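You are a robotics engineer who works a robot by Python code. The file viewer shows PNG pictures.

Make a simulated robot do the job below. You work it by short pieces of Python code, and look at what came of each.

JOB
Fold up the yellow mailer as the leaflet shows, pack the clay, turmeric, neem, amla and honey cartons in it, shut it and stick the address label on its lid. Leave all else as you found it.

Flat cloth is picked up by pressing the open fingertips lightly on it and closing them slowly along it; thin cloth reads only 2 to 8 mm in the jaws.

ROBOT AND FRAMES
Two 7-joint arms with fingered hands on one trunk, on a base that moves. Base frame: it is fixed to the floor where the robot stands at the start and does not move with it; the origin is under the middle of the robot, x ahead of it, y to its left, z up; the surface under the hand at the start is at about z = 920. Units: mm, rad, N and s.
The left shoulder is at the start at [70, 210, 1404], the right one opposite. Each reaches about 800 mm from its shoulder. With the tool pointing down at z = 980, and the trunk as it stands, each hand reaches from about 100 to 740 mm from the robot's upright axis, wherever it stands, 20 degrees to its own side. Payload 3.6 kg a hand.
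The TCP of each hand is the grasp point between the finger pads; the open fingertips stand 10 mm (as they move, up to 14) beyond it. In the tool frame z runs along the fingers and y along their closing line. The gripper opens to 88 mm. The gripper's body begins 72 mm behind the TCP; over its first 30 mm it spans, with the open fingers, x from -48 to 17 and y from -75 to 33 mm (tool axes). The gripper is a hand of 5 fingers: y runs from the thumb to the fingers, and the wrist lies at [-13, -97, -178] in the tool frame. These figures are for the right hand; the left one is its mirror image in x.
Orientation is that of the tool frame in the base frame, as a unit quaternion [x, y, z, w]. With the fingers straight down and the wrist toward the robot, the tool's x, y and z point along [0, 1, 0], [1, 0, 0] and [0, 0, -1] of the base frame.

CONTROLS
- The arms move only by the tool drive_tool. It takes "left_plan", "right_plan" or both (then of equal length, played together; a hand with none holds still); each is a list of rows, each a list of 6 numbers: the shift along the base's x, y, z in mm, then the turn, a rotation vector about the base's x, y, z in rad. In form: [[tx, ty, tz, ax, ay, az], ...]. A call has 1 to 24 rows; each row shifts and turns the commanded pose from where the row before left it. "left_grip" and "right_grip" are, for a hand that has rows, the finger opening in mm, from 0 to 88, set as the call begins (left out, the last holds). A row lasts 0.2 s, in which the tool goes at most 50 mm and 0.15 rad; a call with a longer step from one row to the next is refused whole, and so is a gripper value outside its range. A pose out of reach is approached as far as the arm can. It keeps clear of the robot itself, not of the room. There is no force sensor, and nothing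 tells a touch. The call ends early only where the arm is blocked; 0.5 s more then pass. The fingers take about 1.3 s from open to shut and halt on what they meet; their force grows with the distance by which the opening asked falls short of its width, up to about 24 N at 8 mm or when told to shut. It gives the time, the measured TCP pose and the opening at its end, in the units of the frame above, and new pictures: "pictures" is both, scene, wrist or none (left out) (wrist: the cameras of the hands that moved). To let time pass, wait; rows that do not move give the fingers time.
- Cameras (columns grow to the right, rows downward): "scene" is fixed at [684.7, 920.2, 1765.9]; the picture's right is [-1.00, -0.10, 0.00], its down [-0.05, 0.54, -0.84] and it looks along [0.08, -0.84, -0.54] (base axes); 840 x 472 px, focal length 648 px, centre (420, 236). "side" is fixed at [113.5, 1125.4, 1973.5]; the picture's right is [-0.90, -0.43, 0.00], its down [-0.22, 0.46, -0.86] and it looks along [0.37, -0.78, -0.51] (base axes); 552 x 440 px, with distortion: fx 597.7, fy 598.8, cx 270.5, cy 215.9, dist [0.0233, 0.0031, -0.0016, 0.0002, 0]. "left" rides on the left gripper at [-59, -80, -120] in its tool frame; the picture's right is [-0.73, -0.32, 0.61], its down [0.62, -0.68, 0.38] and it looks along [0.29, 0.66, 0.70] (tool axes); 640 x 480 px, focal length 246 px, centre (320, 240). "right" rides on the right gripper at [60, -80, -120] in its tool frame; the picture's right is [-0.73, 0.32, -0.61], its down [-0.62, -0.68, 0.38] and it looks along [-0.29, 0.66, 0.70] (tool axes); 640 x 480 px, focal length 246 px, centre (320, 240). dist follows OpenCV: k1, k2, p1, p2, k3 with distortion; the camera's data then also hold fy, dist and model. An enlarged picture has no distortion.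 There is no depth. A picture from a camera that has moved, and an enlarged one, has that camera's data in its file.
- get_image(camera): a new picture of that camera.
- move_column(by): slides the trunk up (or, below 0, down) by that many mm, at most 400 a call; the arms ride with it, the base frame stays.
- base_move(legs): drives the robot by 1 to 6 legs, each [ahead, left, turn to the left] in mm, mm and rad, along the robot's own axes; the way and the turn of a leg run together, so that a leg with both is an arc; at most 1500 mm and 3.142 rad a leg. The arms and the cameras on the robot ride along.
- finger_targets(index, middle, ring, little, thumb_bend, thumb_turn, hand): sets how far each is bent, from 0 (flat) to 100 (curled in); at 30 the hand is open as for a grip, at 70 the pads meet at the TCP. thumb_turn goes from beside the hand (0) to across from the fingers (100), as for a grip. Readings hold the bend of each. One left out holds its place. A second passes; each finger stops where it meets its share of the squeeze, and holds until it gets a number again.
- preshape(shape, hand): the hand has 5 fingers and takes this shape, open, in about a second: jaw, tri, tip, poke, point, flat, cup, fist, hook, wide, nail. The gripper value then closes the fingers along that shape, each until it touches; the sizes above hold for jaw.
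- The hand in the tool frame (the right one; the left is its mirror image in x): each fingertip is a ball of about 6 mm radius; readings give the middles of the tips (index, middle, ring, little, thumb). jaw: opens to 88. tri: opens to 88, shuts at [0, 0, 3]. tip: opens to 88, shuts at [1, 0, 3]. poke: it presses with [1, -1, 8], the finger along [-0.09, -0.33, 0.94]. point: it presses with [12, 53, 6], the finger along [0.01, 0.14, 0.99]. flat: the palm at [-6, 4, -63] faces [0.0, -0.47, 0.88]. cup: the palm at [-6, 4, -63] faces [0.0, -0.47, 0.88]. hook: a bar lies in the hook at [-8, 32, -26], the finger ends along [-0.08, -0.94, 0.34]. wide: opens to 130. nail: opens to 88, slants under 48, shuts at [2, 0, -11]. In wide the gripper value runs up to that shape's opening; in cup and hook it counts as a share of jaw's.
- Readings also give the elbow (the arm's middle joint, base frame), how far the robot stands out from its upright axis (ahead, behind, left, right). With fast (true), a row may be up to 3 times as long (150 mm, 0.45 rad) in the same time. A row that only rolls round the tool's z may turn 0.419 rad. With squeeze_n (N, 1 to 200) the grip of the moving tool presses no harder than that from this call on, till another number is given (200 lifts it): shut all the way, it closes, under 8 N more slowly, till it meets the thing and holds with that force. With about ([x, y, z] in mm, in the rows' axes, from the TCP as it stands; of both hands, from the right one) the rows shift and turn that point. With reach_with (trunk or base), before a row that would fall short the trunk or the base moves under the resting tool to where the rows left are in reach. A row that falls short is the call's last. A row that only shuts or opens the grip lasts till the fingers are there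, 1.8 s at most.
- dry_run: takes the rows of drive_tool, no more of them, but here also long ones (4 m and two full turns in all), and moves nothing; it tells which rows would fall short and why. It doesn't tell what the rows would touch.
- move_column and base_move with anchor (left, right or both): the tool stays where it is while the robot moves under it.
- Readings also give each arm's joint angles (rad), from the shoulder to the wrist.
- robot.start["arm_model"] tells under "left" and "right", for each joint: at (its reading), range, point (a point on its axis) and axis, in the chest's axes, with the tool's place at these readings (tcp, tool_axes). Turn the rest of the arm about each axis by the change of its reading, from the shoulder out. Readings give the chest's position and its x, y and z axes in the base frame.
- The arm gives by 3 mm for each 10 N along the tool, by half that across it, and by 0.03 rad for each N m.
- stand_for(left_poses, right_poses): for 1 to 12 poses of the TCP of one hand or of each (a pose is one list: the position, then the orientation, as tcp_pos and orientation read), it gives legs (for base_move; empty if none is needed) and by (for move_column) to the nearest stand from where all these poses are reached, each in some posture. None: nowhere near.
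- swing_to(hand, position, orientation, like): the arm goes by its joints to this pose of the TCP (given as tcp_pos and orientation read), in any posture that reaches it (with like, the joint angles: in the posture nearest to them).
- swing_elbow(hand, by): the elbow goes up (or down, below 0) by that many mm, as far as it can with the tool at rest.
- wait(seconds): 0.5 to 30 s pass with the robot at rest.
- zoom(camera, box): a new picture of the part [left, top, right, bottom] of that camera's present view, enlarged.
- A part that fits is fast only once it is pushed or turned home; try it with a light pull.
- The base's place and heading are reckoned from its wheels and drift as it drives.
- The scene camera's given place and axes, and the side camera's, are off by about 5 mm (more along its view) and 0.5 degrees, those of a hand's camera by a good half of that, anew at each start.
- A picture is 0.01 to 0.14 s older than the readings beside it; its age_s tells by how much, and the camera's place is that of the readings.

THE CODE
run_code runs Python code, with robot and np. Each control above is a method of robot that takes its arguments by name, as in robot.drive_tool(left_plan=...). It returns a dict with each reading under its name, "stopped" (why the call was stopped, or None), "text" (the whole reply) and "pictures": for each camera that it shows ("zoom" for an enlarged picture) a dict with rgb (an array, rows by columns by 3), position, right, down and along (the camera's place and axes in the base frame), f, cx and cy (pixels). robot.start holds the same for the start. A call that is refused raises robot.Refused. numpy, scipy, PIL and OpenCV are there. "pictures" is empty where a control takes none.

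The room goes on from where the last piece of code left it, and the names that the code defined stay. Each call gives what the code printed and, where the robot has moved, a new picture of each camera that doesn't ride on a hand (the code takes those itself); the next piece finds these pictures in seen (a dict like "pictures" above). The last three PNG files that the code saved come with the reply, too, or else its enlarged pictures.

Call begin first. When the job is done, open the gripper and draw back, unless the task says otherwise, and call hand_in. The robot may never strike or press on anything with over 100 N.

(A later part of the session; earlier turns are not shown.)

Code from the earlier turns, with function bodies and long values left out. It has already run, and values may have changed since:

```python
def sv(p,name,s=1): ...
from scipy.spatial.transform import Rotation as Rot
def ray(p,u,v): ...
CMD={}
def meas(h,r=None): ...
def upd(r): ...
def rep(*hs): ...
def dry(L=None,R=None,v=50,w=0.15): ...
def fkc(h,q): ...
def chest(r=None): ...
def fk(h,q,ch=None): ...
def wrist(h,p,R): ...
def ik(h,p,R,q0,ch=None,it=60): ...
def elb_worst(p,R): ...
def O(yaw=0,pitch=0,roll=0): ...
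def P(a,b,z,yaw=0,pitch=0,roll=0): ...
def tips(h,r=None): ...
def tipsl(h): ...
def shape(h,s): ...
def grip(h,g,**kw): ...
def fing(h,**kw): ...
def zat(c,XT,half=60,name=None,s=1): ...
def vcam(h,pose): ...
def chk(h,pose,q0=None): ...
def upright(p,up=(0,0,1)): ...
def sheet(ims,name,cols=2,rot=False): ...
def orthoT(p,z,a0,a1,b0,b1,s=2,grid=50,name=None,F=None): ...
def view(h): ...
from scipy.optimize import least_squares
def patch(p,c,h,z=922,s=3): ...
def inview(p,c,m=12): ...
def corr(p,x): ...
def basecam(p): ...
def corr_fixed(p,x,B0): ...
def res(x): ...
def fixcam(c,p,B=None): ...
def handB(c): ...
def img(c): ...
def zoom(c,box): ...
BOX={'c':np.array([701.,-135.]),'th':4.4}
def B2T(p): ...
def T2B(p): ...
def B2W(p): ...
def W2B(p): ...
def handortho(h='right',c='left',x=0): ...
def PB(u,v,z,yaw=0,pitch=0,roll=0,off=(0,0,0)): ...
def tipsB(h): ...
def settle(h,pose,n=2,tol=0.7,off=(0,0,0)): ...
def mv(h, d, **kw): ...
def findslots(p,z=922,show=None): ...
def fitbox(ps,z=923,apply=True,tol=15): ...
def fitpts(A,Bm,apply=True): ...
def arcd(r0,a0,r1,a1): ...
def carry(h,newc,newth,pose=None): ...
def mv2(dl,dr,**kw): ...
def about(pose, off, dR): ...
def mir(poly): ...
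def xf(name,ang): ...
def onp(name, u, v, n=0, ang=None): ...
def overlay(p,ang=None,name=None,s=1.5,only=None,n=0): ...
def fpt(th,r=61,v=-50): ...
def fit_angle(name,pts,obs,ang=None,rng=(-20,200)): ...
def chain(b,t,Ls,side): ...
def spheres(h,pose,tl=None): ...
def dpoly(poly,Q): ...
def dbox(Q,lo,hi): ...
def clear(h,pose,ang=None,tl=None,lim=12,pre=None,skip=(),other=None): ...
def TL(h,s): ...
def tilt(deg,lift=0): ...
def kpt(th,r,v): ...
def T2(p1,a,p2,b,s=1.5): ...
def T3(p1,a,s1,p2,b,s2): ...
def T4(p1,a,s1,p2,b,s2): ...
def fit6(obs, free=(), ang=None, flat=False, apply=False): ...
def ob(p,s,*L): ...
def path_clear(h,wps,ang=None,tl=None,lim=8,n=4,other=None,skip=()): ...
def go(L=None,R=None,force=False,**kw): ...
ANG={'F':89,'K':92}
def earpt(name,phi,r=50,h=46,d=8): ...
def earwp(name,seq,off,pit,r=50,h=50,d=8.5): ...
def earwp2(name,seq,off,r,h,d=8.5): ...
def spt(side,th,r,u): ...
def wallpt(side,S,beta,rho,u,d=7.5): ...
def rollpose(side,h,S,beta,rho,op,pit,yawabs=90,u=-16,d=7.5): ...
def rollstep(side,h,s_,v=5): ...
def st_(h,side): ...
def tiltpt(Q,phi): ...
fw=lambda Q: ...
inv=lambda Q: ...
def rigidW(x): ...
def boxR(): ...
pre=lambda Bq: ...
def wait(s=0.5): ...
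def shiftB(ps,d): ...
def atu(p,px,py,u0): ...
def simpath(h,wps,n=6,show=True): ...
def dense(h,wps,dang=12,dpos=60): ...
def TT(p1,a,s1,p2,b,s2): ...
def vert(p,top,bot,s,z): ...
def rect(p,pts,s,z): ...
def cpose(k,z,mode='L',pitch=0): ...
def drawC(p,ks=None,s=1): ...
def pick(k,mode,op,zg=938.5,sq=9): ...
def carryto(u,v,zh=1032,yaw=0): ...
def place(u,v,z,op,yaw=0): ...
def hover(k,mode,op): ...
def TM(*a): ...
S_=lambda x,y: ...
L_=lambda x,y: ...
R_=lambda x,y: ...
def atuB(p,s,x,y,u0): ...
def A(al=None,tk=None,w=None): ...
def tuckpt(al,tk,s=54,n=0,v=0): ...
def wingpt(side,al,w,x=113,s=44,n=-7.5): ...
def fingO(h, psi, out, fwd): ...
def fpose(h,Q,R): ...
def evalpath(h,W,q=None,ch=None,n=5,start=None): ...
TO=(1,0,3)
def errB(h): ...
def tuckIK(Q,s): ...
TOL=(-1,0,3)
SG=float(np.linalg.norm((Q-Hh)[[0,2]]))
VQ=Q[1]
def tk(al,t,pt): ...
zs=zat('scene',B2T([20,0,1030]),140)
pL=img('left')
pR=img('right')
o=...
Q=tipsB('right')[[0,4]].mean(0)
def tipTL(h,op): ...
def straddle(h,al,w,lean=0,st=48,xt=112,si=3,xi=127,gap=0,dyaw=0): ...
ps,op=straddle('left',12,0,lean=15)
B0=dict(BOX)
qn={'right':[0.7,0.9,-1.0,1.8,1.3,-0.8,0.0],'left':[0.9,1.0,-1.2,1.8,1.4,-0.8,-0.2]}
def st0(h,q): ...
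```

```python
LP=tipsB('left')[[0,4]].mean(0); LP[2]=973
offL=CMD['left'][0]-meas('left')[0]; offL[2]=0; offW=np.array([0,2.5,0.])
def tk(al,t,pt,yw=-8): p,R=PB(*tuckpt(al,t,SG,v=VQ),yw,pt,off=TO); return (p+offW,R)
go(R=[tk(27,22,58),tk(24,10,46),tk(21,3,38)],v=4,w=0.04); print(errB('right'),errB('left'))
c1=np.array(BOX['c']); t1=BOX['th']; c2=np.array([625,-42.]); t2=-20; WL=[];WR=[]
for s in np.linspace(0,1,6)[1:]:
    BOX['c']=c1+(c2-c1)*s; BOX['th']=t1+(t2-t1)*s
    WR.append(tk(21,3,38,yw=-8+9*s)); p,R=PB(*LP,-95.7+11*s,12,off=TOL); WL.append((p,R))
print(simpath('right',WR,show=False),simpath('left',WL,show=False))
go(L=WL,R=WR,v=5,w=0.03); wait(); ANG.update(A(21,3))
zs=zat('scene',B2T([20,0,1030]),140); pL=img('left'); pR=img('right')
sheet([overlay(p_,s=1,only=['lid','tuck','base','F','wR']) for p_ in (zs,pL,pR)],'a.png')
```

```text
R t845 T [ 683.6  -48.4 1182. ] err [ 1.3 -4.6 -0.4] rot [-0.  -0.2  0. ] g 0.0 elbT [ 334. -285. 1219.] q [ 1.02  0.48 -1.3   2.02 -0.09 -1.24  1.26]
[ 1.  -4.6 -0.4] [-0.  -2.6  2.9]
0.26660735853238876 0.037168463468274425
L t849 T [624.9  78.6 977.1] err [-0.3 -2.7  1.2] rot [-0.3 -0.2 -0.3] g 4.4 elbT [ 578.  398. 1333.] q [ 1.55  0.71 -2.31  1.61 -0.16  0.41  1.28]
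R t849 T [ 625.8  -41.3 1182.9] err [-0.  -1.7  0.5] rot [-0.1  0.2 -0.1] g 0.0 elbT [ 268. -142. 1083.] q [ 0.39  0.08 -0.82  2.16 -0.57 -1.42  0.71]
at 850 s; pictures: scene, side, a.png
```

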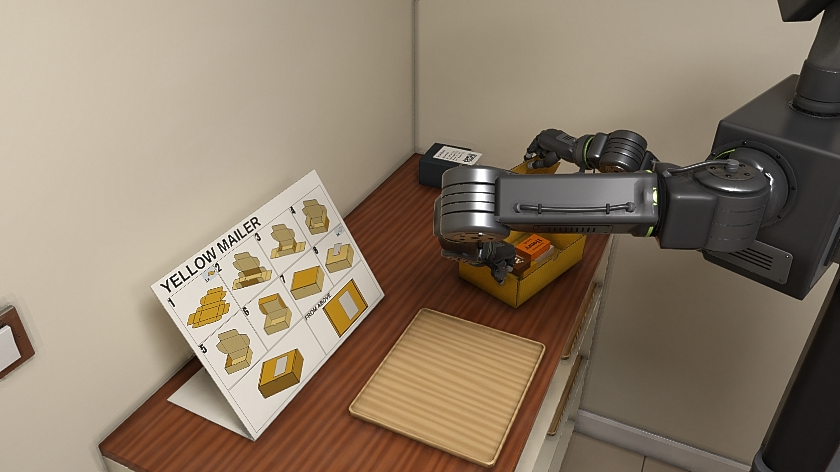

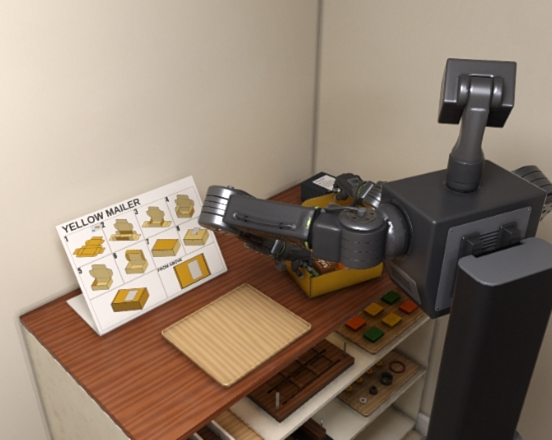

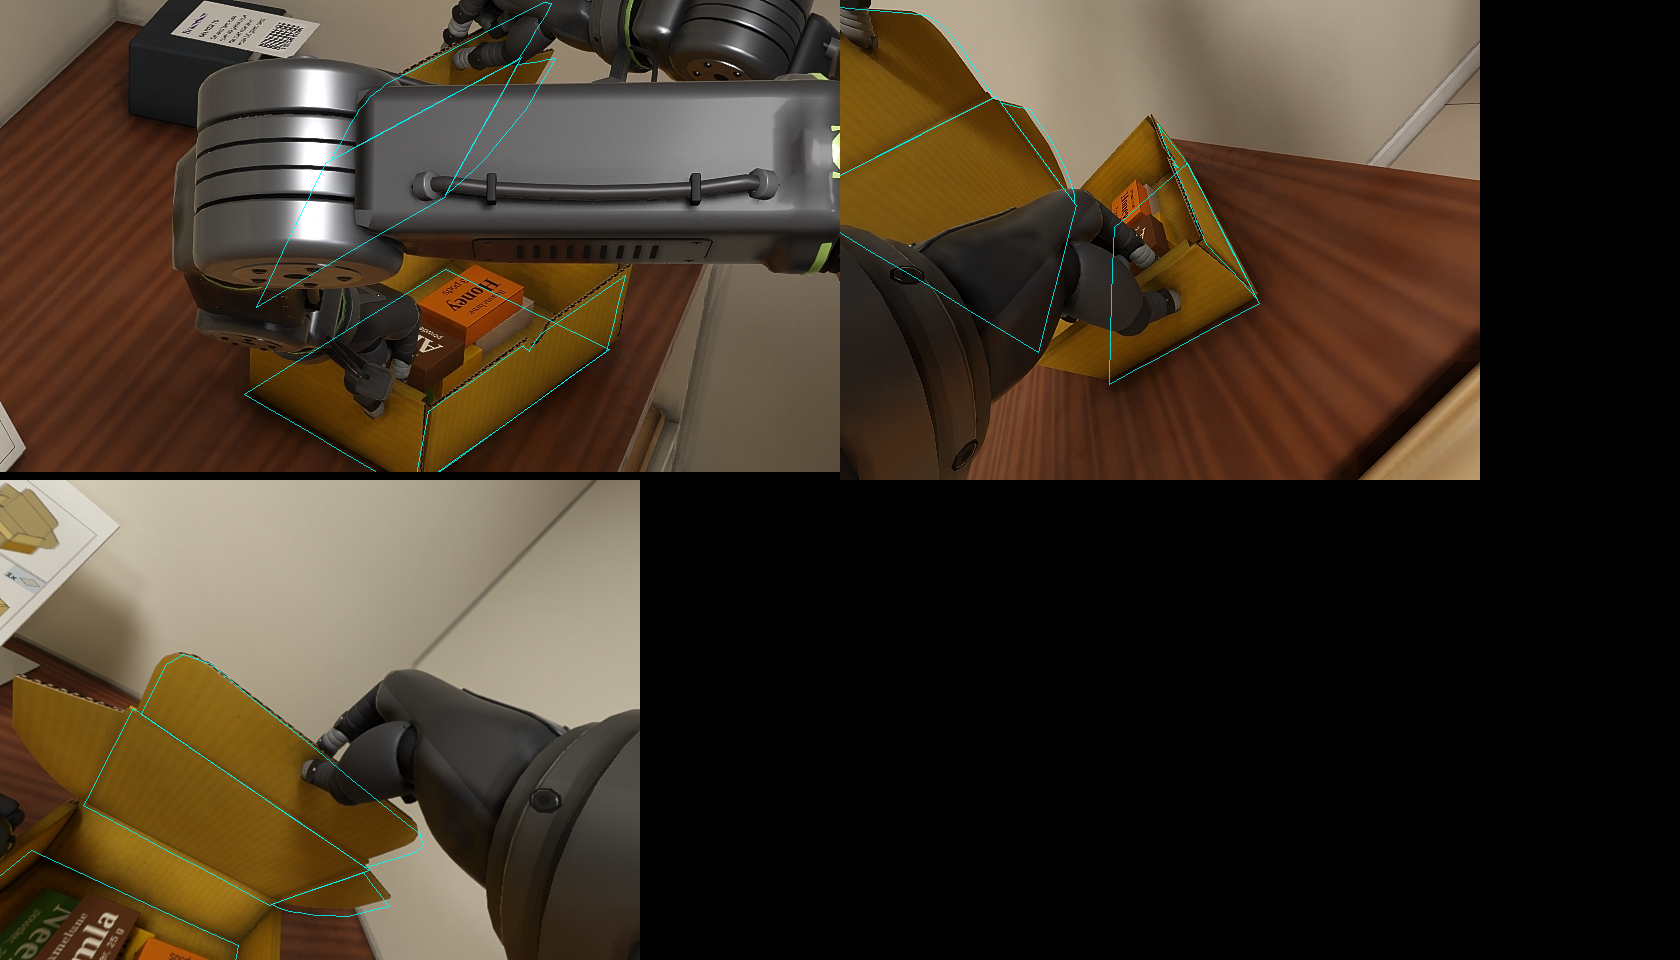

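```python
grip('right',60,squeeze_n=200); wait(); grip('left',40,squeeze_n=200); wait()
a=img('right')
wr=[shiftB(CMD['right'],[-12,0,38]),PB(-10,-100,1235,25,25,off=TO),PB(-30,-200,1190,55,20,off=TO)]
wl=[shiftB(CMD['left'],[0,6,45]),PB(-50,200,1100,-70,20,off=TOL),PB(-30,205,1190,-55,20,off=TOL)]
print(simpath('right',wr),simpath('left',wl)); path_clear('right',wr,A(14,0,0),lim=12); path_clear('left',wl,A(14,0,0),lim=12)
sv(a,'a.png',1)
```

```text
e0.0 [ 0.29 -0.14 -0.68  2.23 -0.63 -1.39  0.42] [ 263.  -66. 1078.] [ 435.   13. 1301.]
e27.2 [ 0.86  0.86 -0.78  2.34  0.62 -1.23  0.78] [ 235. -353. 1236.] [ 419. -160. 1358.]
e27.2 [ 0.75  1.28 -0.75  2.07  1.74 -0.74 -0.41] [ 128. -388. 1298.] [ 411. -319. 1327.]
e0.1 [ 1.69  0.74 -2.37  1.69 -0.16  0.43  1.36] [ 576.  409. 1367.] [ 673.  211. 1175.]
e0.1 [ 1.97  1.13 -2.48  1.9  -0.17  0.44  1.44] [ 512.  513. 1394.] [ 660.  316. 1237.]
e0.1 [ 2.31  1.21 -2.54  2.06 -0.76  0.32  2.31] [ 481.  538. 1423.] [ 641.  312. 1327.]
27.17528704693517 0.09753010099974382
0 0.25[tuck:idxT=2] 0.50[tuck:idxT=11] | e0.3 q[ 0.29 -0.14 -0.68  2.23 -0.63 -1.39  0.42] elb[ 263.  -66. 1078.] wr[ 435.   13. 1301.]
1  | e0.0 q[ 0.67  0.68 -0.54  2.34  0.59 -1.36  0.58] elb[ 244. -317. 1183.] wr[ 419. -160. 1358.]
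2  | e0.1 q[ 0.42  1.05 -0.27  2.07  1.57 -1.02 -0.38] elb[ 140. -364. 1226.] wr[ 411. -319. 1327.]
0  | e0.0 q[ 1.69  0.74 -2.37  1.69 -0.16  0.43  1.36] elb[ 576.  409. 1367.] wr[ 673.  211. 1175.]
1  | e0.1 q[ 1.96  1.13 -2.48  1.9  -0.18  0.44  1.45] elb[ 512.  514. 1394.] wr[ 660.  316. 1237.]
2  | e0.2 q[ 2.26  1.23 -2.48  2.06 -0.84  0.34  2.38] elb[ 480.  540. 1416.] wr[ 640.  312. 1327.]
at 854 s; pictures: scene, side, a.png
```

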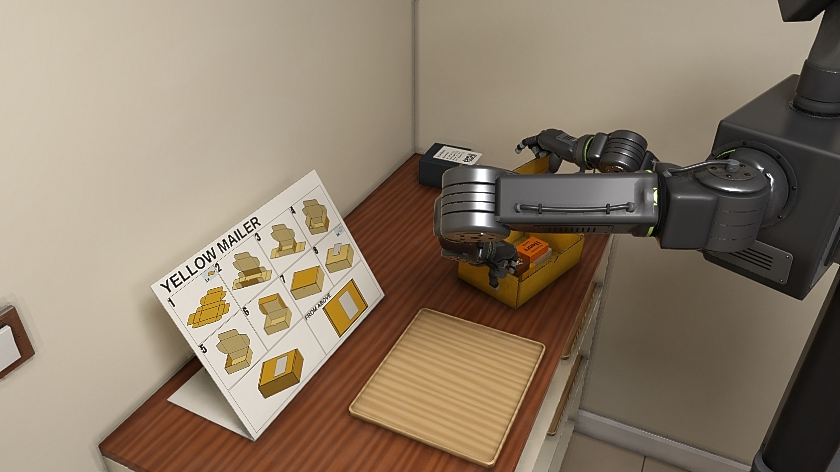

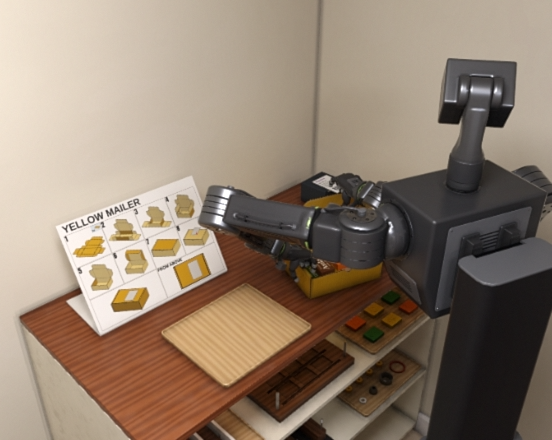

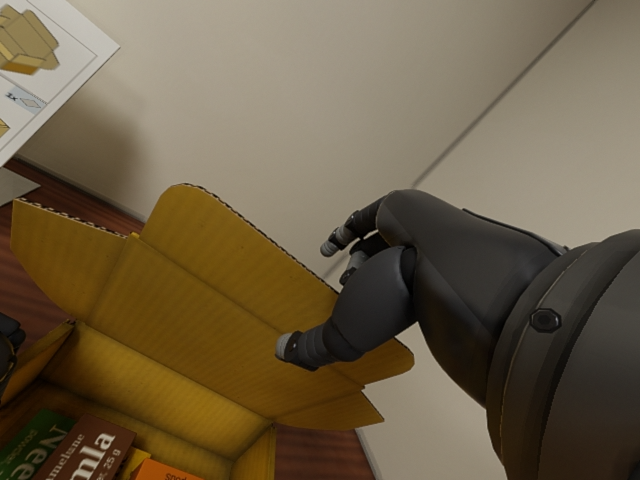

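```python
pR=img('right'); pL=img('left')
o=ob(pR,1,('lid',298,108,0,134,234),('wL',270,169,0,16,199),('wR',270,-169,0,384,421),('lid',298,-108,0,364,388),('lid',148,108,0,75,322),('lid',148,-108,0,274,425),('tuck',364,85,0,186,184))
x=fit6(o,free=('lid','tuck'),flat=True,apply=True)
print(tipsB('left')[[0,4]].round(1))
al0=ANG['lid']-1; VQ=15; offW=np.array([0,2.,0])
W=[tk(al0,ANG['tuck'],34,yw=5),tk(10,0,24,5),tk(-5,-3,12,5),tk(-18,-6,2,5),tk(-28,-8,-6,5)]; simpath('right',W)
```

```text
shift [0.1 1.2 0. ] rpy [0.  0.  1.2] {'lid': 22.5, 'tuck': 10.7} res [4.  4.6 3.  2.6 4.4 7.7 5.6]
{'c': array([625.53, -40.92]), 'th': np.float64(-18.796081481441078)}
[[-37.5  87.1 980.7]
 [-41.4 139.2 969.8]]
e0.1 [ 0.35  0.02 -0.75  2.17 -0.47 -1.39  0.57] [ 264. -117. 1079.] [ 446.    7. 1272.]
e6.2 [ 0.38 -0.33 -0.43  1.98 -0.43 -1.39  0.18] [ 303.  -26. 1104.] [ 509.  -14. 1311.]
e34.4 [ 0.64 -0.33 -0.3   1.61 -0.3  -1.39  0.19] [ 360.  -51. 1145.] [ 594.  -43. 1321.]
e36.8 [ 0.96 -0.33 -0.2   1.1  -0.19 -1.39  0.23] [ 416.  -73. 1219.] [ 681.  -64. 1341.]
e36.8 [ 1.2  -0.37 -0.03  0.7  -0.22 -1.39  0.21] [ 440.  -74. 1283.] [ 724.  -78. 1356.]
at 854 s; pictures: none, as the robot has not moved
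```

```python
upd(robot.swing_elbow(hand='right',by=150)); rep('right'); simpath('right',W)
pR=img('right'); pL=img('left'); zs=zat('scene',B2T([20,-30,1130]),70)
sheet([overlay(p_,s=1,only=['lid','tuck','base','F','wR']) for p_ in (zs,pL,pR)],'a.png')
```

```text
R t855 T [ 625.6  -41.  1183.1] err [-0.2 -1.4  0.7] rot [-0.1  0.2 -0.1] g 62.1 elbT [ 268. -142. 1083.] q [ 0.39  0.08 -0.82  2.16 -0.57 -1.42  0.71]
e0.1 [ 0.35  0.02 -0.75  2.17 -0.47 -1.39  0.57] [ 264. -117. 1079.] [ 446.    7. 1272.]
e6.2 [ 0.38 -0.33 -0.43  1.98 -0.43 -1.39  0.18] [ 303.  -26. 1104.] [ 509.  -14. 1311.]
e34.4 [ 0.64 -0.33 -0.3   1.61 -0.3  -1.39  0.19] [ 360.  -51. 1145.] [ 594.  -43. 1321.]
e36.8 [ 0.96 -0.33 -0.2   1.1  -0.19 -1.39  0.23] [ 416.  -73. 1219.] [ 681.  -64. 1341.]
e36.8 [ 1.2  -0.37 -0.03  0.7  -0.22 -1.39  0.21] [ 440.  -74. 1283.] [ 724.  -78. 1356.]
at 855 s; pictures: scene, side, a.png
```

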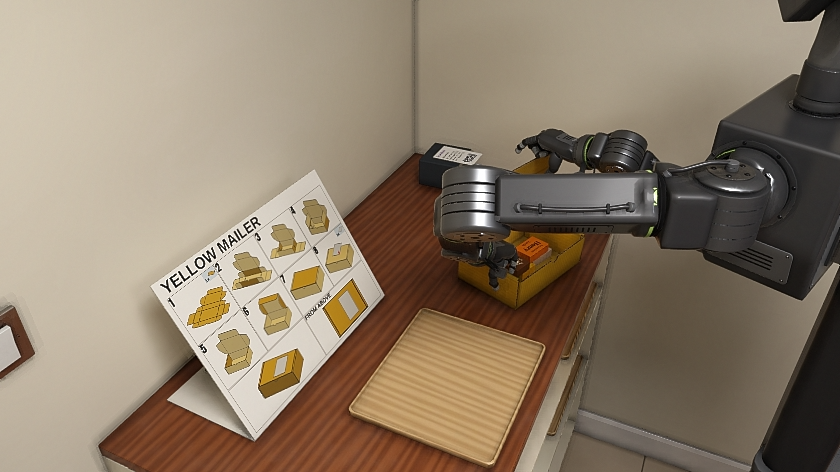

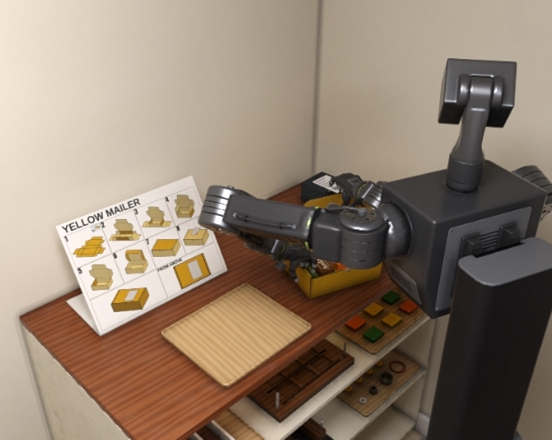

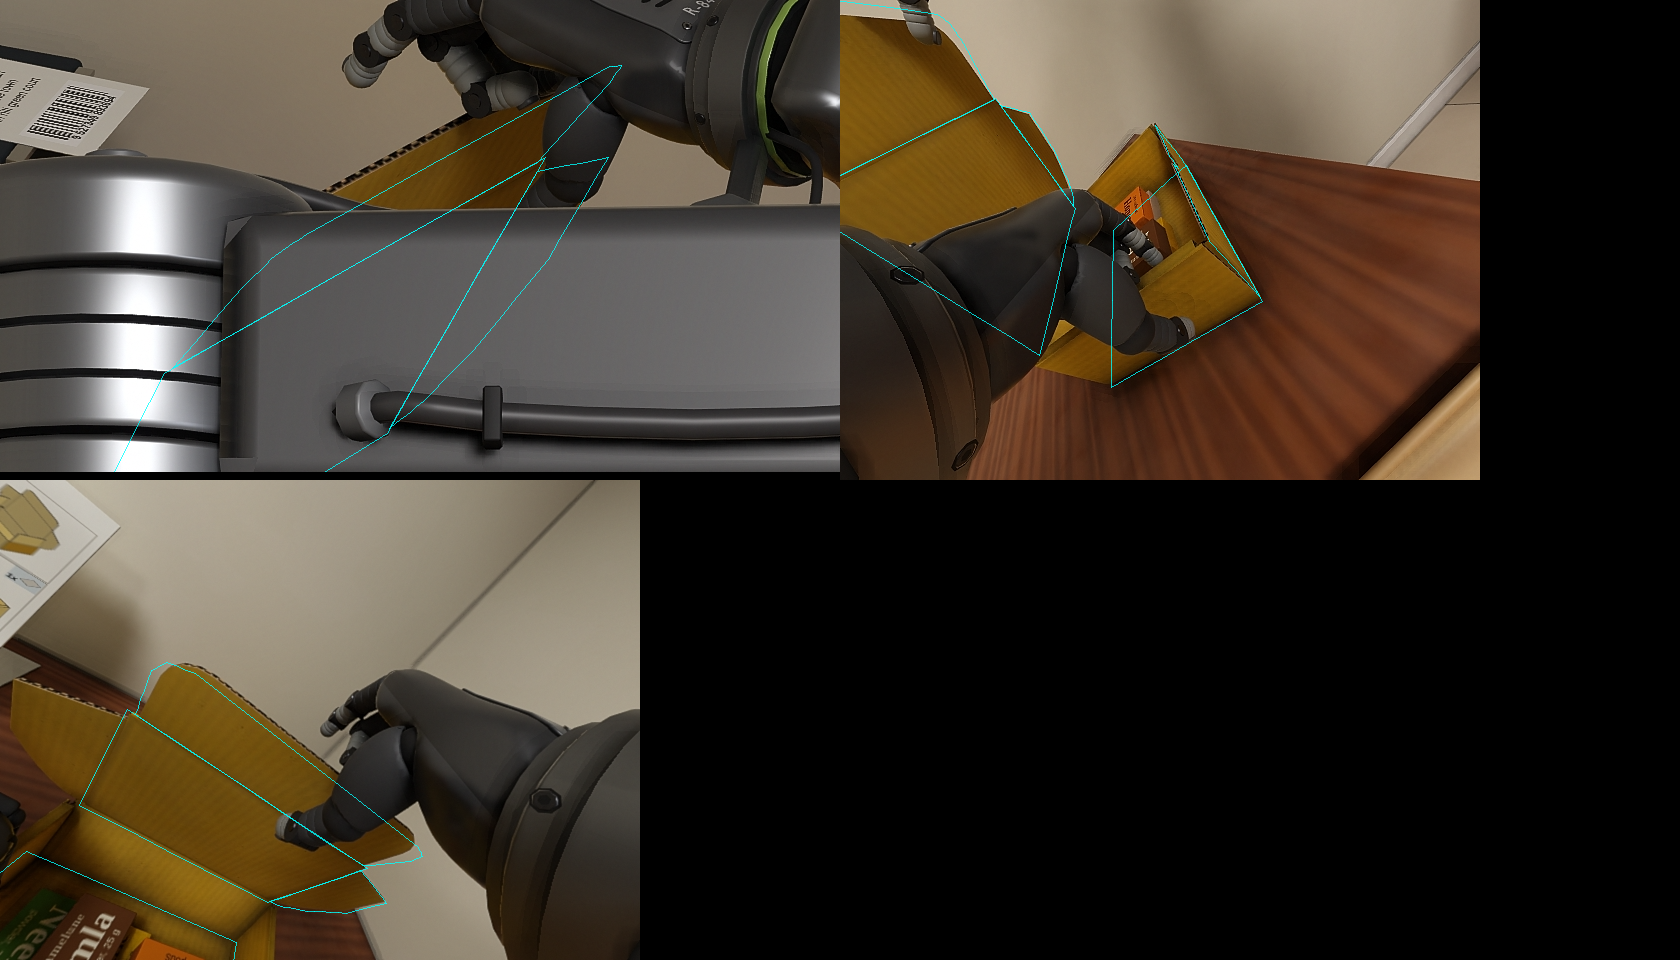

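```python
ANG['tuck']=1; al0=21
for yw in (15,25):
    W=[tk(al0,1,36,yw=yw),tk(10,0,27,yw),tk(-5,-3,16,yw),tk(-18,-6,6,yw),tk(-28,-8,-2,yw)]; print(yw); simpath('right',W)
```

```text
15
e0.0 [ 0.44  0.19 -0.76  2.19 -0.22 -1.28  0.6 ] [ 268. -174. 1093.] [ 449.  -28. 1270.]
e0.0 [ 0.47 -0.08 -0.51  2.03 -0.12 -1.39  0.26] [ 306. -105. 1100.] [ 502.  -41. 1309.]
e15.5 [ 0.61 -0.34 -0.24  1.69 -0.17 -1.39 -0.01] [ 355.  -47. 1141.] [ 581.  -61. 1327.]
e19.5 [ 0.88 -0.34 -0.14  1.26 -0.13 -1.39  0.  ] [ 404.  -67. 1198.] [ 659.  -78. 1340.]
e19.5 [ 1.1  -0.34 -0.06  0.88 -0.11 -1.39  0.01] [ 432.  -79. 1255.] [ 708.  -90. 1351.]
25
e0.0 [ 0.47  0.3  -0.72  2.2   0.03 -1.14  0.53] [ 262. -209. 1104.] [ 452.  -60. 1270.]
e0.0 [ 0.66  0.25 -0.69  2.02  0.23 -1.29  0.47] [ 314. -209. 1135.] [ 505.  -70. 1309.]
e0.0 [ 0.87  0.16 -0.67  1.69  0.4  -1.36  0.37] [ 365. -200. 1181.] [ 582.  -86. 1341.]
e0.0 [ 1.05  0.06 -0.67  1.29  0.51 -1.37  0.25] [ 404. -180. 1226.] [ 655.  -98. 1352.]
e0.0 [ 1.22 -0.06 -0.66  0.85  0.57 -1.3   0.11] [ 432. -151. 1276.] [ 711. -106. 1351.]
at 855 s; pictures: none, as the robot has not moved
```

```python
grip('left',0,squeeze_n=22); wait(); mv('left',[0,0,-4],v=2,quiet=True); print(errB('left'))
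TH60=tuple(tipsl('right')[4]); print(TH60)
def thp(al,t,pt,v=55,yw=32,n=8): p,R=PB(*tuckpt(al,t,47,n=n,v=v),yw,pt,off=TH60); return (p+offW,R)
W=[thp(21,1,32,v=30,n=20),thp(21,1,32),thp(8,-3,26),thp(-5,-6,20),thp(-18,-9,14),thp(-28,-10,10)]
assert simpath('right',W)<2
for w_,(al,t) in zip(W,((21,1),(21,1),(8,-3),(-5,-6),(-18,-9),(-28,-10))): print(clear('right',w_,A(al,t),lim=8,other=(CMD['left'],)))
go(R=dense('right',W[:4]),v=10,w=0.08); ANG.update(A(-5,-6))
pR=img('right'); pL=img('left'); zs=zat('scene',B2T([20,0,1030]),140)
sheet([overlay(p_,s=1,only=['lid','tuck','base','F','wR']) for p_ in (zs,pL,pR)],'a.png')
```

```text
[ 0.8 -2.6  5.3]
(np.float64(-0.1), np.float64(-36.5), np.float64(1.7))
e0.0 [ 0.58  0.23 -0.73  2.09  0.21 -1.17  0.42] [ 296. -198. 1118.] [ 484.  -52. 1289.]
e0.1 [ 0.62  0.16 -0.75  2.    0.17 -1.17  0.43] [ 315. -181. 1124.] [ 502.  -32. 1293.]
e0.3 [ 0.79  0.1  -0.72  1.78  0.32 -1.21  0.36] [ 356. -178. 1159.] [ 559.  -44. 1322.]
e0.3 [ 0.93  0.04 -0.7   1.5   0.43 -1.19  0.27] [ 388. -169. 1196.] [ 618.  -56. 1338.]
e0.3 [ 1.09 -0.05 -0.69  1.12  0.53 -1.13  0.14] [ 416. -151. 1237.] [ 677.  -67. 1340.]
e0.3 [ 1.22 -0.15 -0.67  0.74  0.6  -1.02  0.  ] [ 436. -125. 1279.] [ 719.  -75. 1333.]

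tuck:thumbT=1
tuck:thumbT=1
tuck:thumbT=1
tuck:thumbT=1
tuck:thumbT=1
R t864 T [ 763.7   -9.9 1204.7] err [ 0.9 -0.9  1. ] rot [-0.1  0.2  0.1] g 62.1 elbT [ 390. -205. 1226.] q [ 1.06  0.16 -0.9   1.51  0.55 -1.12  0.44]
at 863 s; pictures: scene, side, a.png
```

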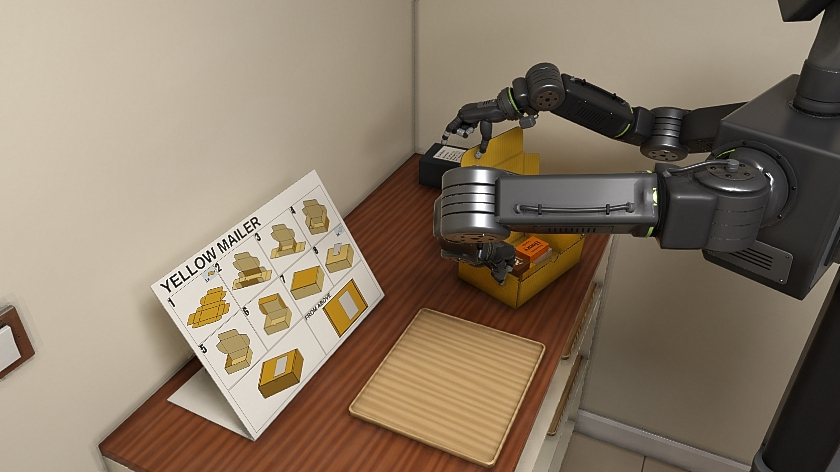

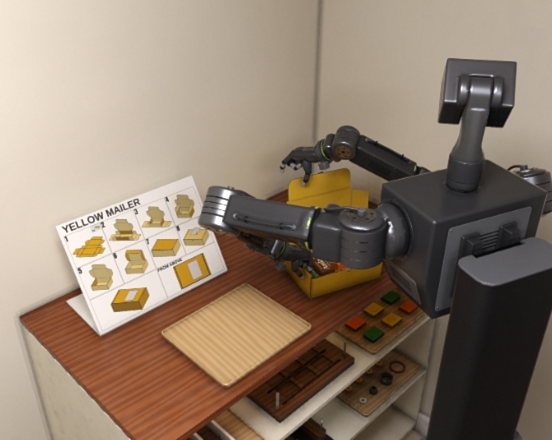

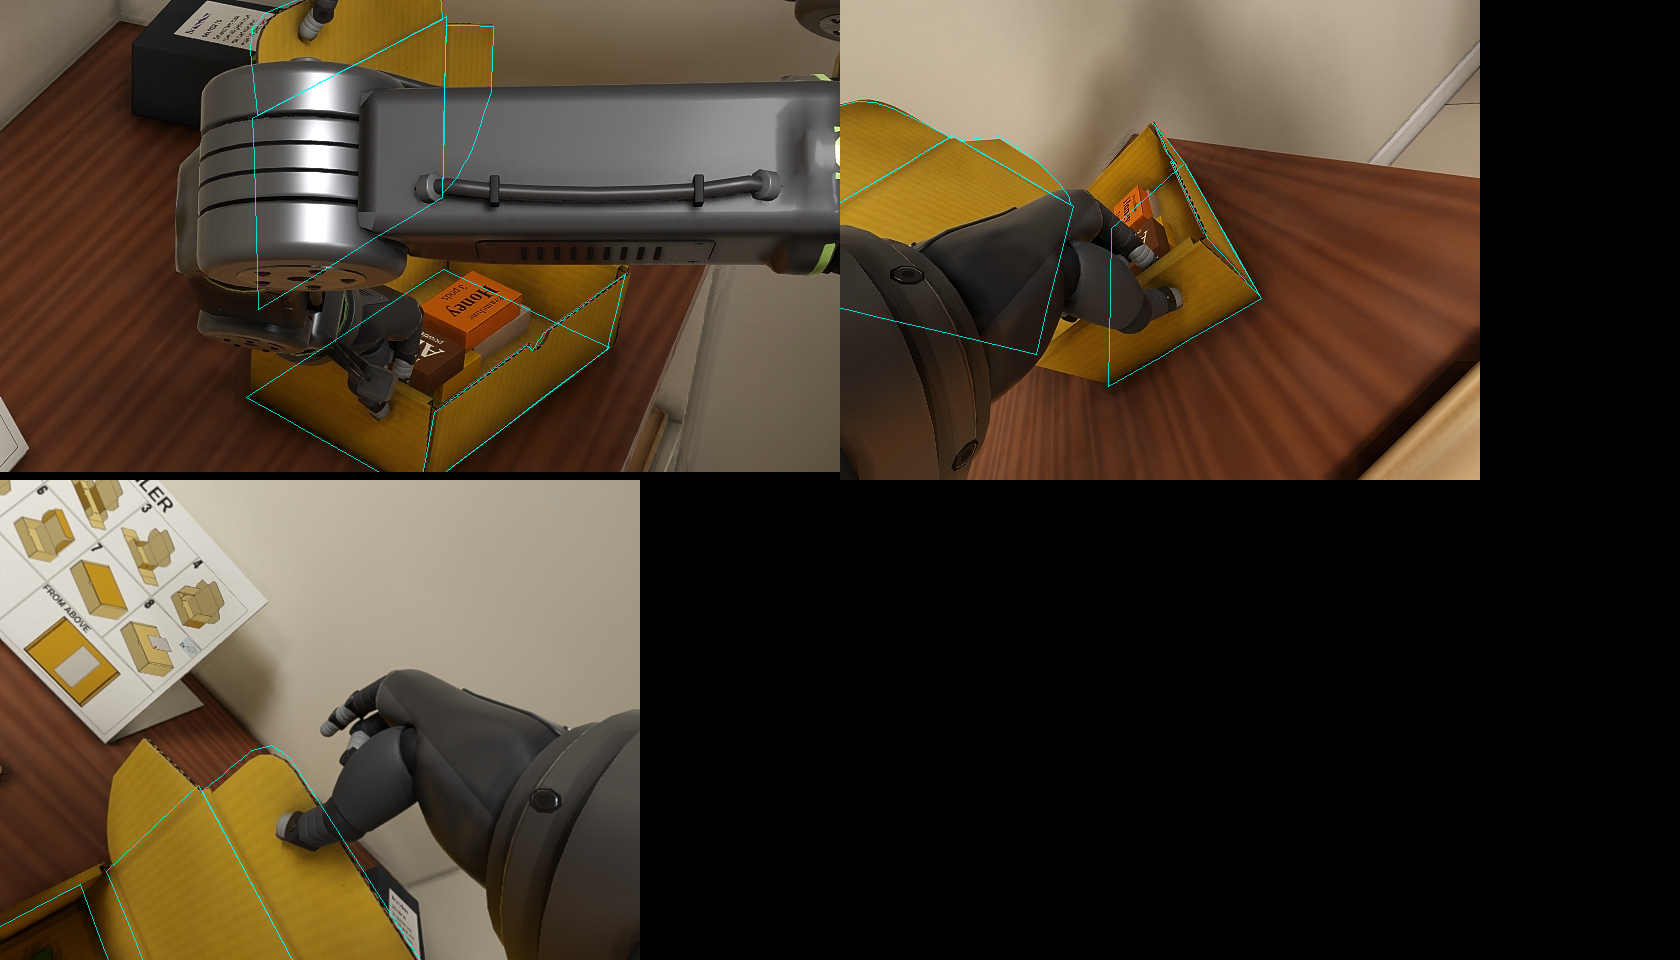

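```python
go(R=dense('right',W[4:]),v=10,w=0.08); ANG.update(A(-28,-10))
a=overlay(zat('scene',B2T([60,0,1070]),160),s=1,only=['lid','tuck','base','F','wR']); b=overlay(img('left'),s=1,only=['lid','tuck','base','F','wR'])
go(R=dense('right',[W[4],W[3],W[2],thp(13,0,27,v=45,n=14)]),v=16,w=0.1); wait(); ANG.update(A(10,0))
pR=img('right'); pL=img('left'); zs=zat('scene',B2T([40,0,1070]),160)
sheet([a,b]+[overlay(p_,s=1,only=['lid','tuck','base','F','wR']) for p_ in (zs,pL)],'a.png')
```

```text
R t866 T [ 839.6  -35.3 1176.2] err [ 0.2 -1.3  1.3] rot [-0.  -0.1  0.2] g 60.2 elbT [ 435. -148. 1293.] q [ 1.28 -0.07 -0.93  0.78  0.8  -0.96  0.11]
R t870 T [ 689.5    2.3 1199.5] err [ 0.1 -2.1  0.1] rot [-0.4  0.1 -0.2] g 64.2 elbT [ 350. -247. 1197.] q [ 0.94  0.34 -1.    1.92  0.36 -1.15  0.69]
at 871 s; pictures: scene, side, a.png
```

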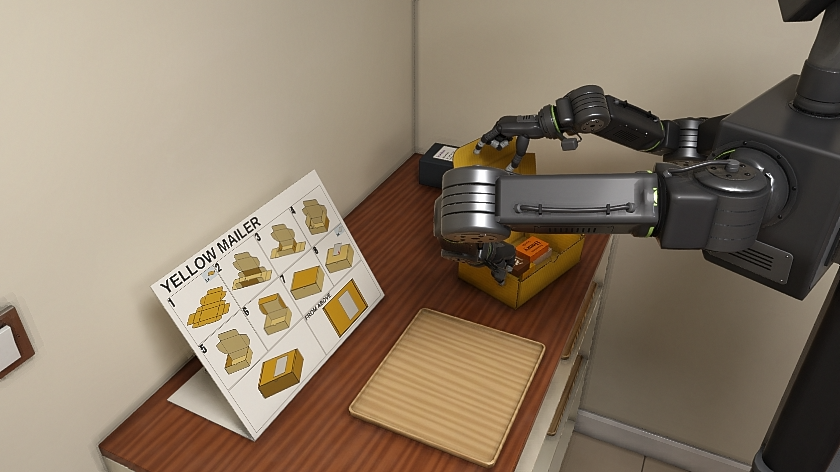

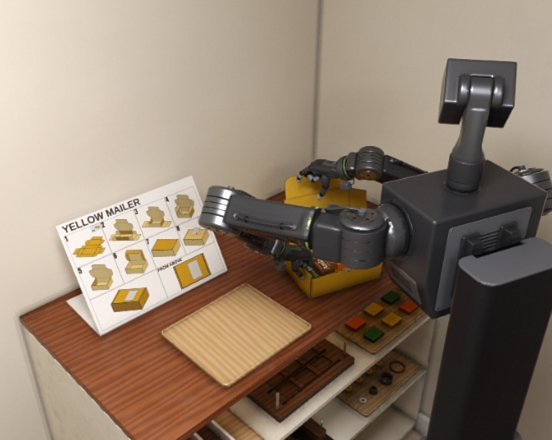

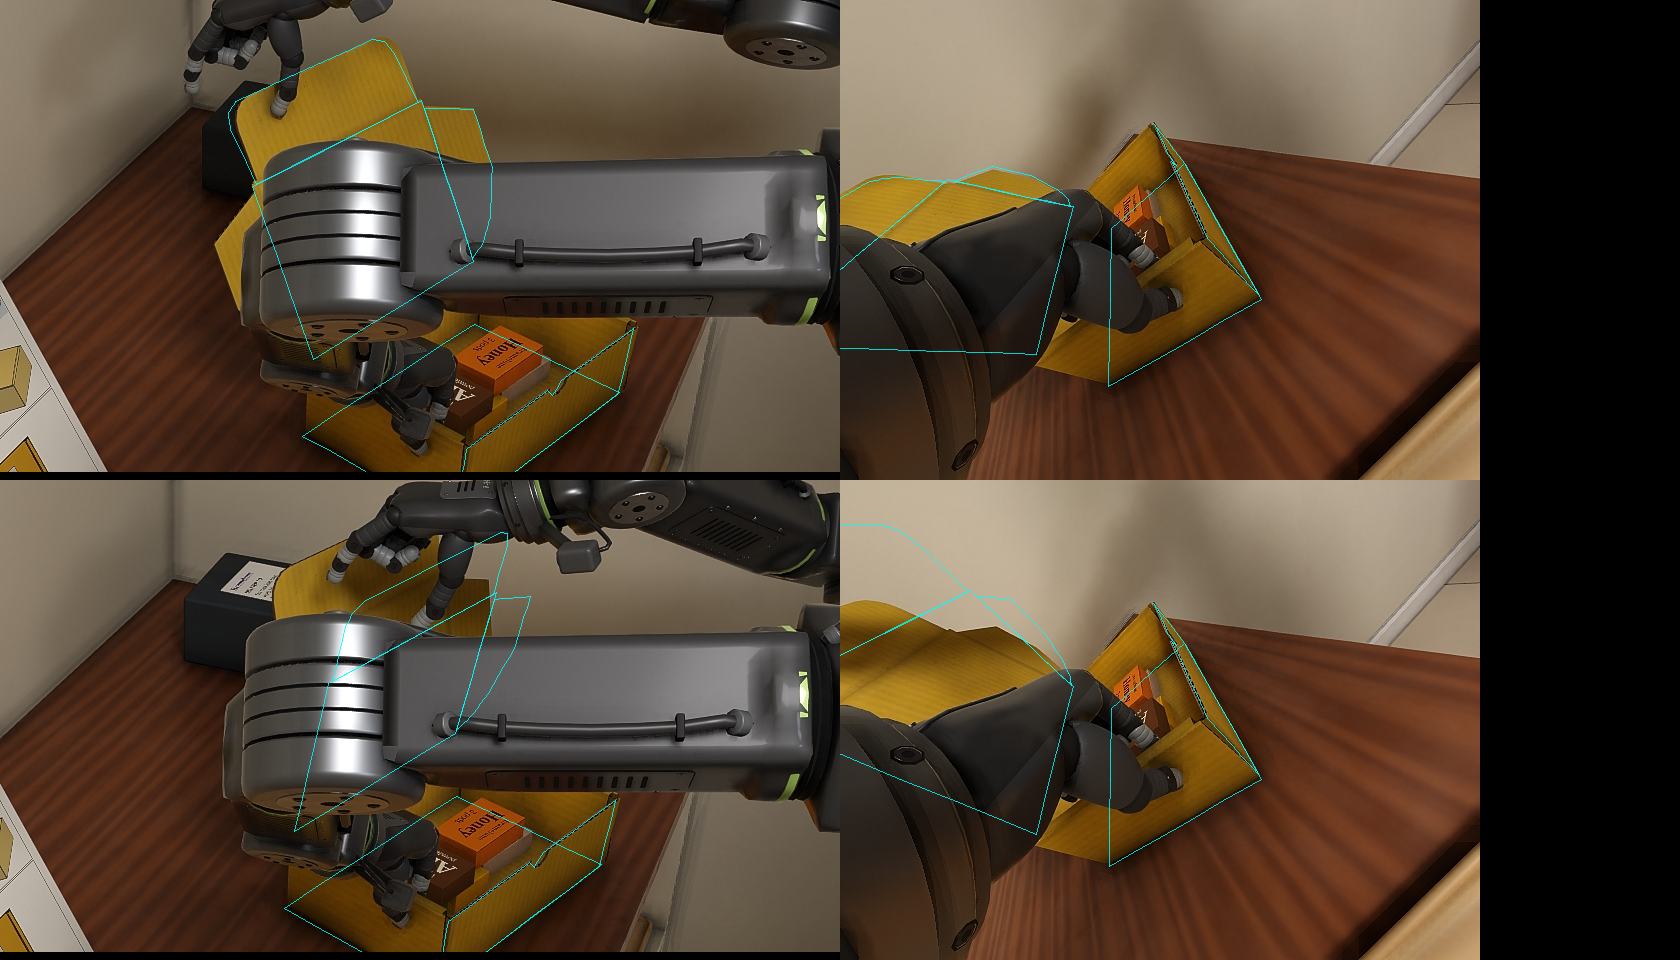

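```python
def lidfit(obs,free=('lid',)):
    def rs(x):
        a=dict(ANG); a.update(dict(zip(free,x))); r=[]
        for k,u,v,n,p,px,py in obs:
            o_,d=ray(p,px,py); r+=list(np.cross(B2W(onp(k,u,v,n,a))-o_,d))
        return r
    so=least_squares(rs,[ANG.get(k,0) for k in free]); print({k:round(float(x),1) for k,x in zip(free,so.x)},np.linalg.norm(so.fun.reshape(-1,3),axis=1).round(1)); ANG.update(dict(zip(free,so.x))); return so.x
lidfit(ob(pL,1,('wR',270,-169,0,156,146))+ob(zs,1,('wR',270,-169,0,489,100)))
al0=ANG['lid']-1
IX60=tuple(tipsl('right')[0]); print(IX60)
def ixp(al,t,pt,v=40,yw=28,n=-8,s=50): p,R=PB(*tuckpt(al,t,s,n=n,v=v),yw,pt,off=IX60); return (p+offW,R)
W=[shiftB(CMD['right'],[0,0,25]),ixp(al0,0,16,n=-14,s=85),ixp(al0,0,16,n=-14),ixp(al0,0,16),ixp(5,3,24),ixp(18,6,32),ixp(30,8,40)]
assert simpath('right',W)<2; path_clear('right',W[:3],A(al0,0),lim=10)
for w_,(al,t) in zip(W[3:],((al0,0),(5,3),(18,6),(30,8))): print(clear('right',w_,A(al,t),lim=8,other=(CMD['left'],)),'|',clear('left',CMD['left'],A(al,t),lim=15,skip=('SL','TL','IL','eFL')))
```

```text
{'lid': -10.5} [2.  1.7]
(np.float64(0.6), np.float64(36.8), np.float64(4.1))
e0.0 [ 0.99  0.33 -0.97  1.93  0.42 -1.19  0.69] [ 360. -246. 1209.] [ 530.  -46. 1339.]
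e0.0 [ 1.11  0.31 -0.94  1.64  0.63 -1.23  0.54] [ 379. -247. 1242.] [ 595.  -87. 1358.]
e0.1 [ 1.04  0.33 -0.97  1.66  0.58 -1.18  0.57] [ 367. -248. 1223.] [ 588.  -85. 1324.]
e0.1 [ 1.03  0.33 -0.97  1.69  0.57 -1.19  0.58] [ 365. -250. 1221.] [ 583.  -83. 1325.]
e0.1 [ 0.89  0.43 -0.98  2.01  0.37 -1.21  0.73] [ 328. -266. 1190.] [ 509.  -67. 1304.]
e0.1 [ 0.72  0.49 -1.01  2.2   0.1  -1.16  0.84] [ 287. -270. 1158.] [ 451.  -54. 1268.]
e0.1 [ 0.52  0.54 -1.06  2.3  -0.23 -1.04  0.93] [ 238. -265. 1127.] [ 403.  -42. 1220.]
0  | e0.0 q[ 0.99  0.33 -0.97  1.93  0.42 -1.19  0.69] elb[ 360. -246. 1209.] wr[ 530.  -46. 1339.]
1  | e0.0 q[ 1.11  0.31 -0.95  1.64  0.64 -1.22  0.55] elb[ 379. -248. 1243.] wr[ 595.  -87. 1358.]
2 0.25[tuck:idxT=9] 0.50[tuck:idxT=5] 0.75[tuck:idx2=4] 1.00[tuck:idx1=2] | e0.0 q[ 1.04  0.33 -0.98  1.66  0.58 -1.17  0.57] elb[ 367. -249. 1224.] wr[ 588.  -85. 1324.]
tuck:idx2=-3 | 
tuck:idxT=-1 | 
tuck:idxT=-1 | 
tuck:idxT=-0 |
at 871 s; pictures: none, as the robot has not moved
```

```python
go(R=dense('right',W[:3]),v=20,quiet=True); go(R=dense('right',W[3:]),v=11,w=0.08); ANG.update(A(30,8))
a=overlay(zat('scene',B2T([20,0,1050]),160),s=1,only=['lid','tuck','base','F','wR']); b=overlay(img('left'),s=1,only=['lid','tuck','base','F','wR'])
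go(R=dense('right',[W[5],ixp(9,0,27)]),v=14,w=0.1); wait(); ANG.update(A(10,0))
pR=img('right'); pL=img('left'); zs=zat('scene',B2T([40,0,1070]),160)
sheet([a,b]+[overlay(p_,s=1,only=['lid','tuck','base','F','wR']) for p_ in (zs,pL)],'a.png')
```

```text
R t876 T [ 586.8   -2.3 1146.7] err [-0.5 -2.4  0.5] rot [ 0.1  0.1 -0.1] g 63.4 elbT [ 237. -267. 1126.] q [ 0.51  0.53 -1.06  2.3  -0.23 -1.04  0.92]
R t878 T [ 655.5  -27.7 1178.9] err [-0.1 -2.7  0.7] rot [-0.3 -0.1 -0. ] g 62.8 elbT [ 312. -269. 1178.] q [ 0.84  0.44 -0.98  2.07  0.28 -1.19  0.76]
at 879 s; pictures: scene, side, a.png
```

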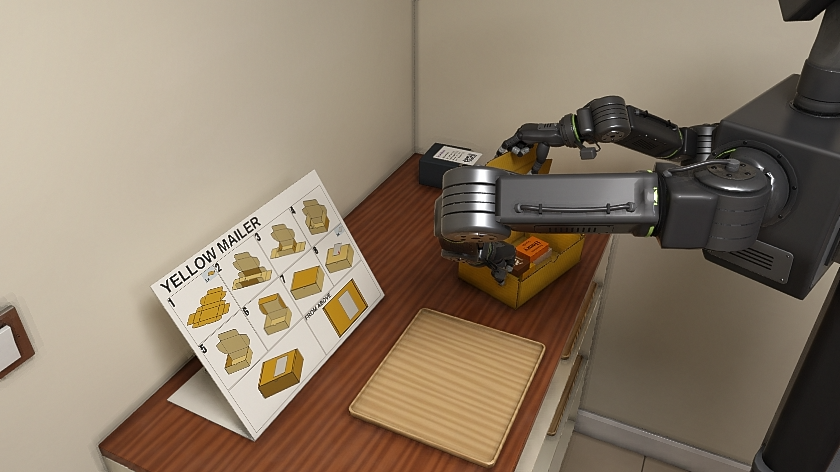

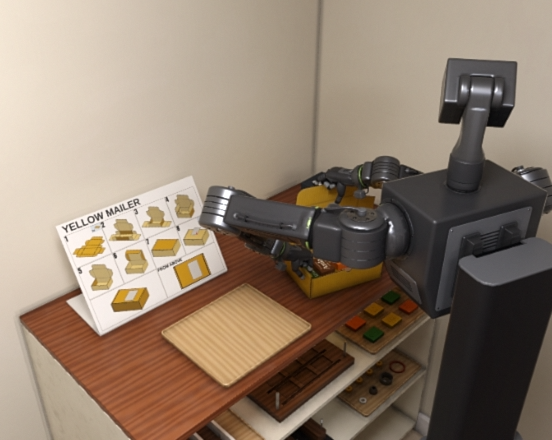

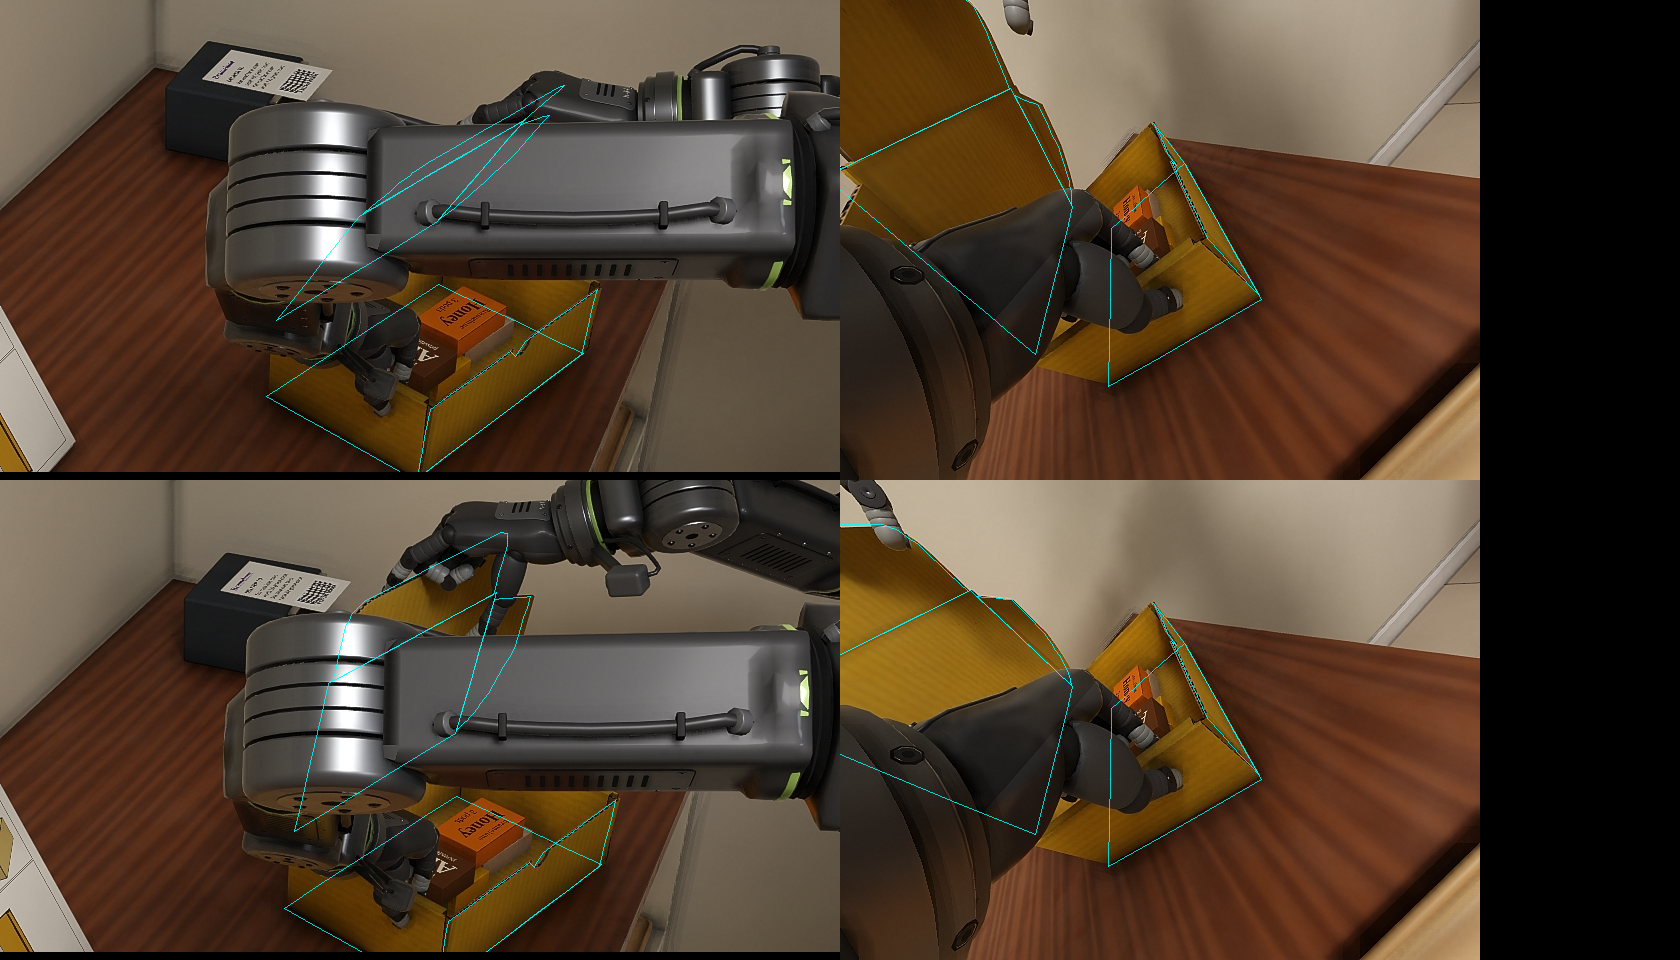

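```python
go(R=dense('right',[ixp(2,0,22)]),v=10,quiet=True); wait(); pL=img('left'); a=overlay(pL,s=1,only=['lid','tuck','wR'])
mv('right',[0,0,45],v=20,quiet=True)
mv('left',[0,0,4],v=2,quiet=True); grip('left',40,squeeze_n=200); wait()
def pre_straddle(h,al,up=70,out=25):
    ps,op=straddle(h,al,0); sg=1 if h=='left' else -1; return shiftB(ps,[-up*np.sin(np.radians(al)),sg*out,up])
wr=[PB(40,-120,1262,45,15,off=TO),PB(40,-190,1230,75,18,off=TO),pre_straddle('right',8)]
wl=[shiftB(CMD['left'],[0,6,45]),PB(-30,200,1110,-85,18,off=TOL),PB(10,200,1185,-95,18,off=TOL),pre_straddle('left',8)]
print(simpath('right',wr),simpath('left',wl)); path_clear('right',wr,A(6,0,0),lim=15); path_clear('left',wl,A(6,0,0),lim=15); a.save('a.png')
```

```text
e0.0 [ 1.12  0.82 -0.8   1.89  1.3  -1.15  0.1 ] [ 270. -356. 1280.] [ 505. -242. 1412.]
e0.0 [ 1.04  0.83 -0.69  1.5   1.88 -1.33 -0.84] [ 258. -357. 1267.] [ 531. -364. 1372.]
e0.2 [ 1.58  0.68 -1.69  1.08  2.55 -1.39 -1.73] [ 326. -334. 1358.] [ 618. -348. 1331.]
e0.1 [ 1.7   0.74 -2.37  1.69 -0.16  0.43  1.36] [ 575.  409. 1367.] [ 673.  211. 1175.]
e0.1 [ 1.93  0.99 -2.42  1.7  -0.18  0.74  1.39] [ 537.  480. 1402.] [ 710.  299. 1252.]
e0.1 [ 1.99  0.85 -2.35  1.43 -0.15  1.08  1.41] [ 553.  442. 1429.] [ 772.  275. 1327.]
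e0.1 [ 1.87  0.62 -2.25  1.16 -0.16  1.24  1.22] [ 580.  372. 1417.] [ 806.  207. 1331.]
0.18436671596724397 0.09712784173499624
0  | e0.3 q[ 1.13  0.83 -0.82  1.89  1.31 -1.14  0.1 ] elb[ 269. -357. 1282.] wr[ 505. -242. 1412.]
1  | e0.1 q[ 1.1   0.88 -0.81  1.5   1.96 -1.27 -0.86] elb[ 252. -364. 1282.] wr[ 531. -364. 1372.]
2  | e0.3 q[ 1.59  0.68 -1.72  1.08  2.57 -1.39 -1.74] elb[ 326. -334. 1361.] wr[ 617. -348. 1331.]
0 0.25[eFL:idxT=15 TL:idxT=12 IL:idxT=12] 0.50[TL:idxT=13 IL:idxT=13] | e0.0 q[ 1.7   0.74 -2.37  1.69 -0.16  0.43  1.36] elb[ 575.  409. 1367.] wr[ 673.  211. 1175.]
1  | e0.0 q[ 1.93  1.   -2.41  1.7  -0.19  0.74  1.39] elb[ 536.  481. 1401.] wr[ 710.  299. 1252.]
2  | e0.1 q[ 1.99  0.85 -2.34  1.43 -0.15  1.08  1.42] elb[ 553.  442. 1428.] wr[ 772.  275. 1327.]
3  | e0.0 q[ 1.86  0.62 -2.23  1.16 -0.17  1.24  1.23] elb[ 580.  373. 1415.] wr[ 806.  207. 1331.]
at 885 s; pictures: scene, side, a.png
```

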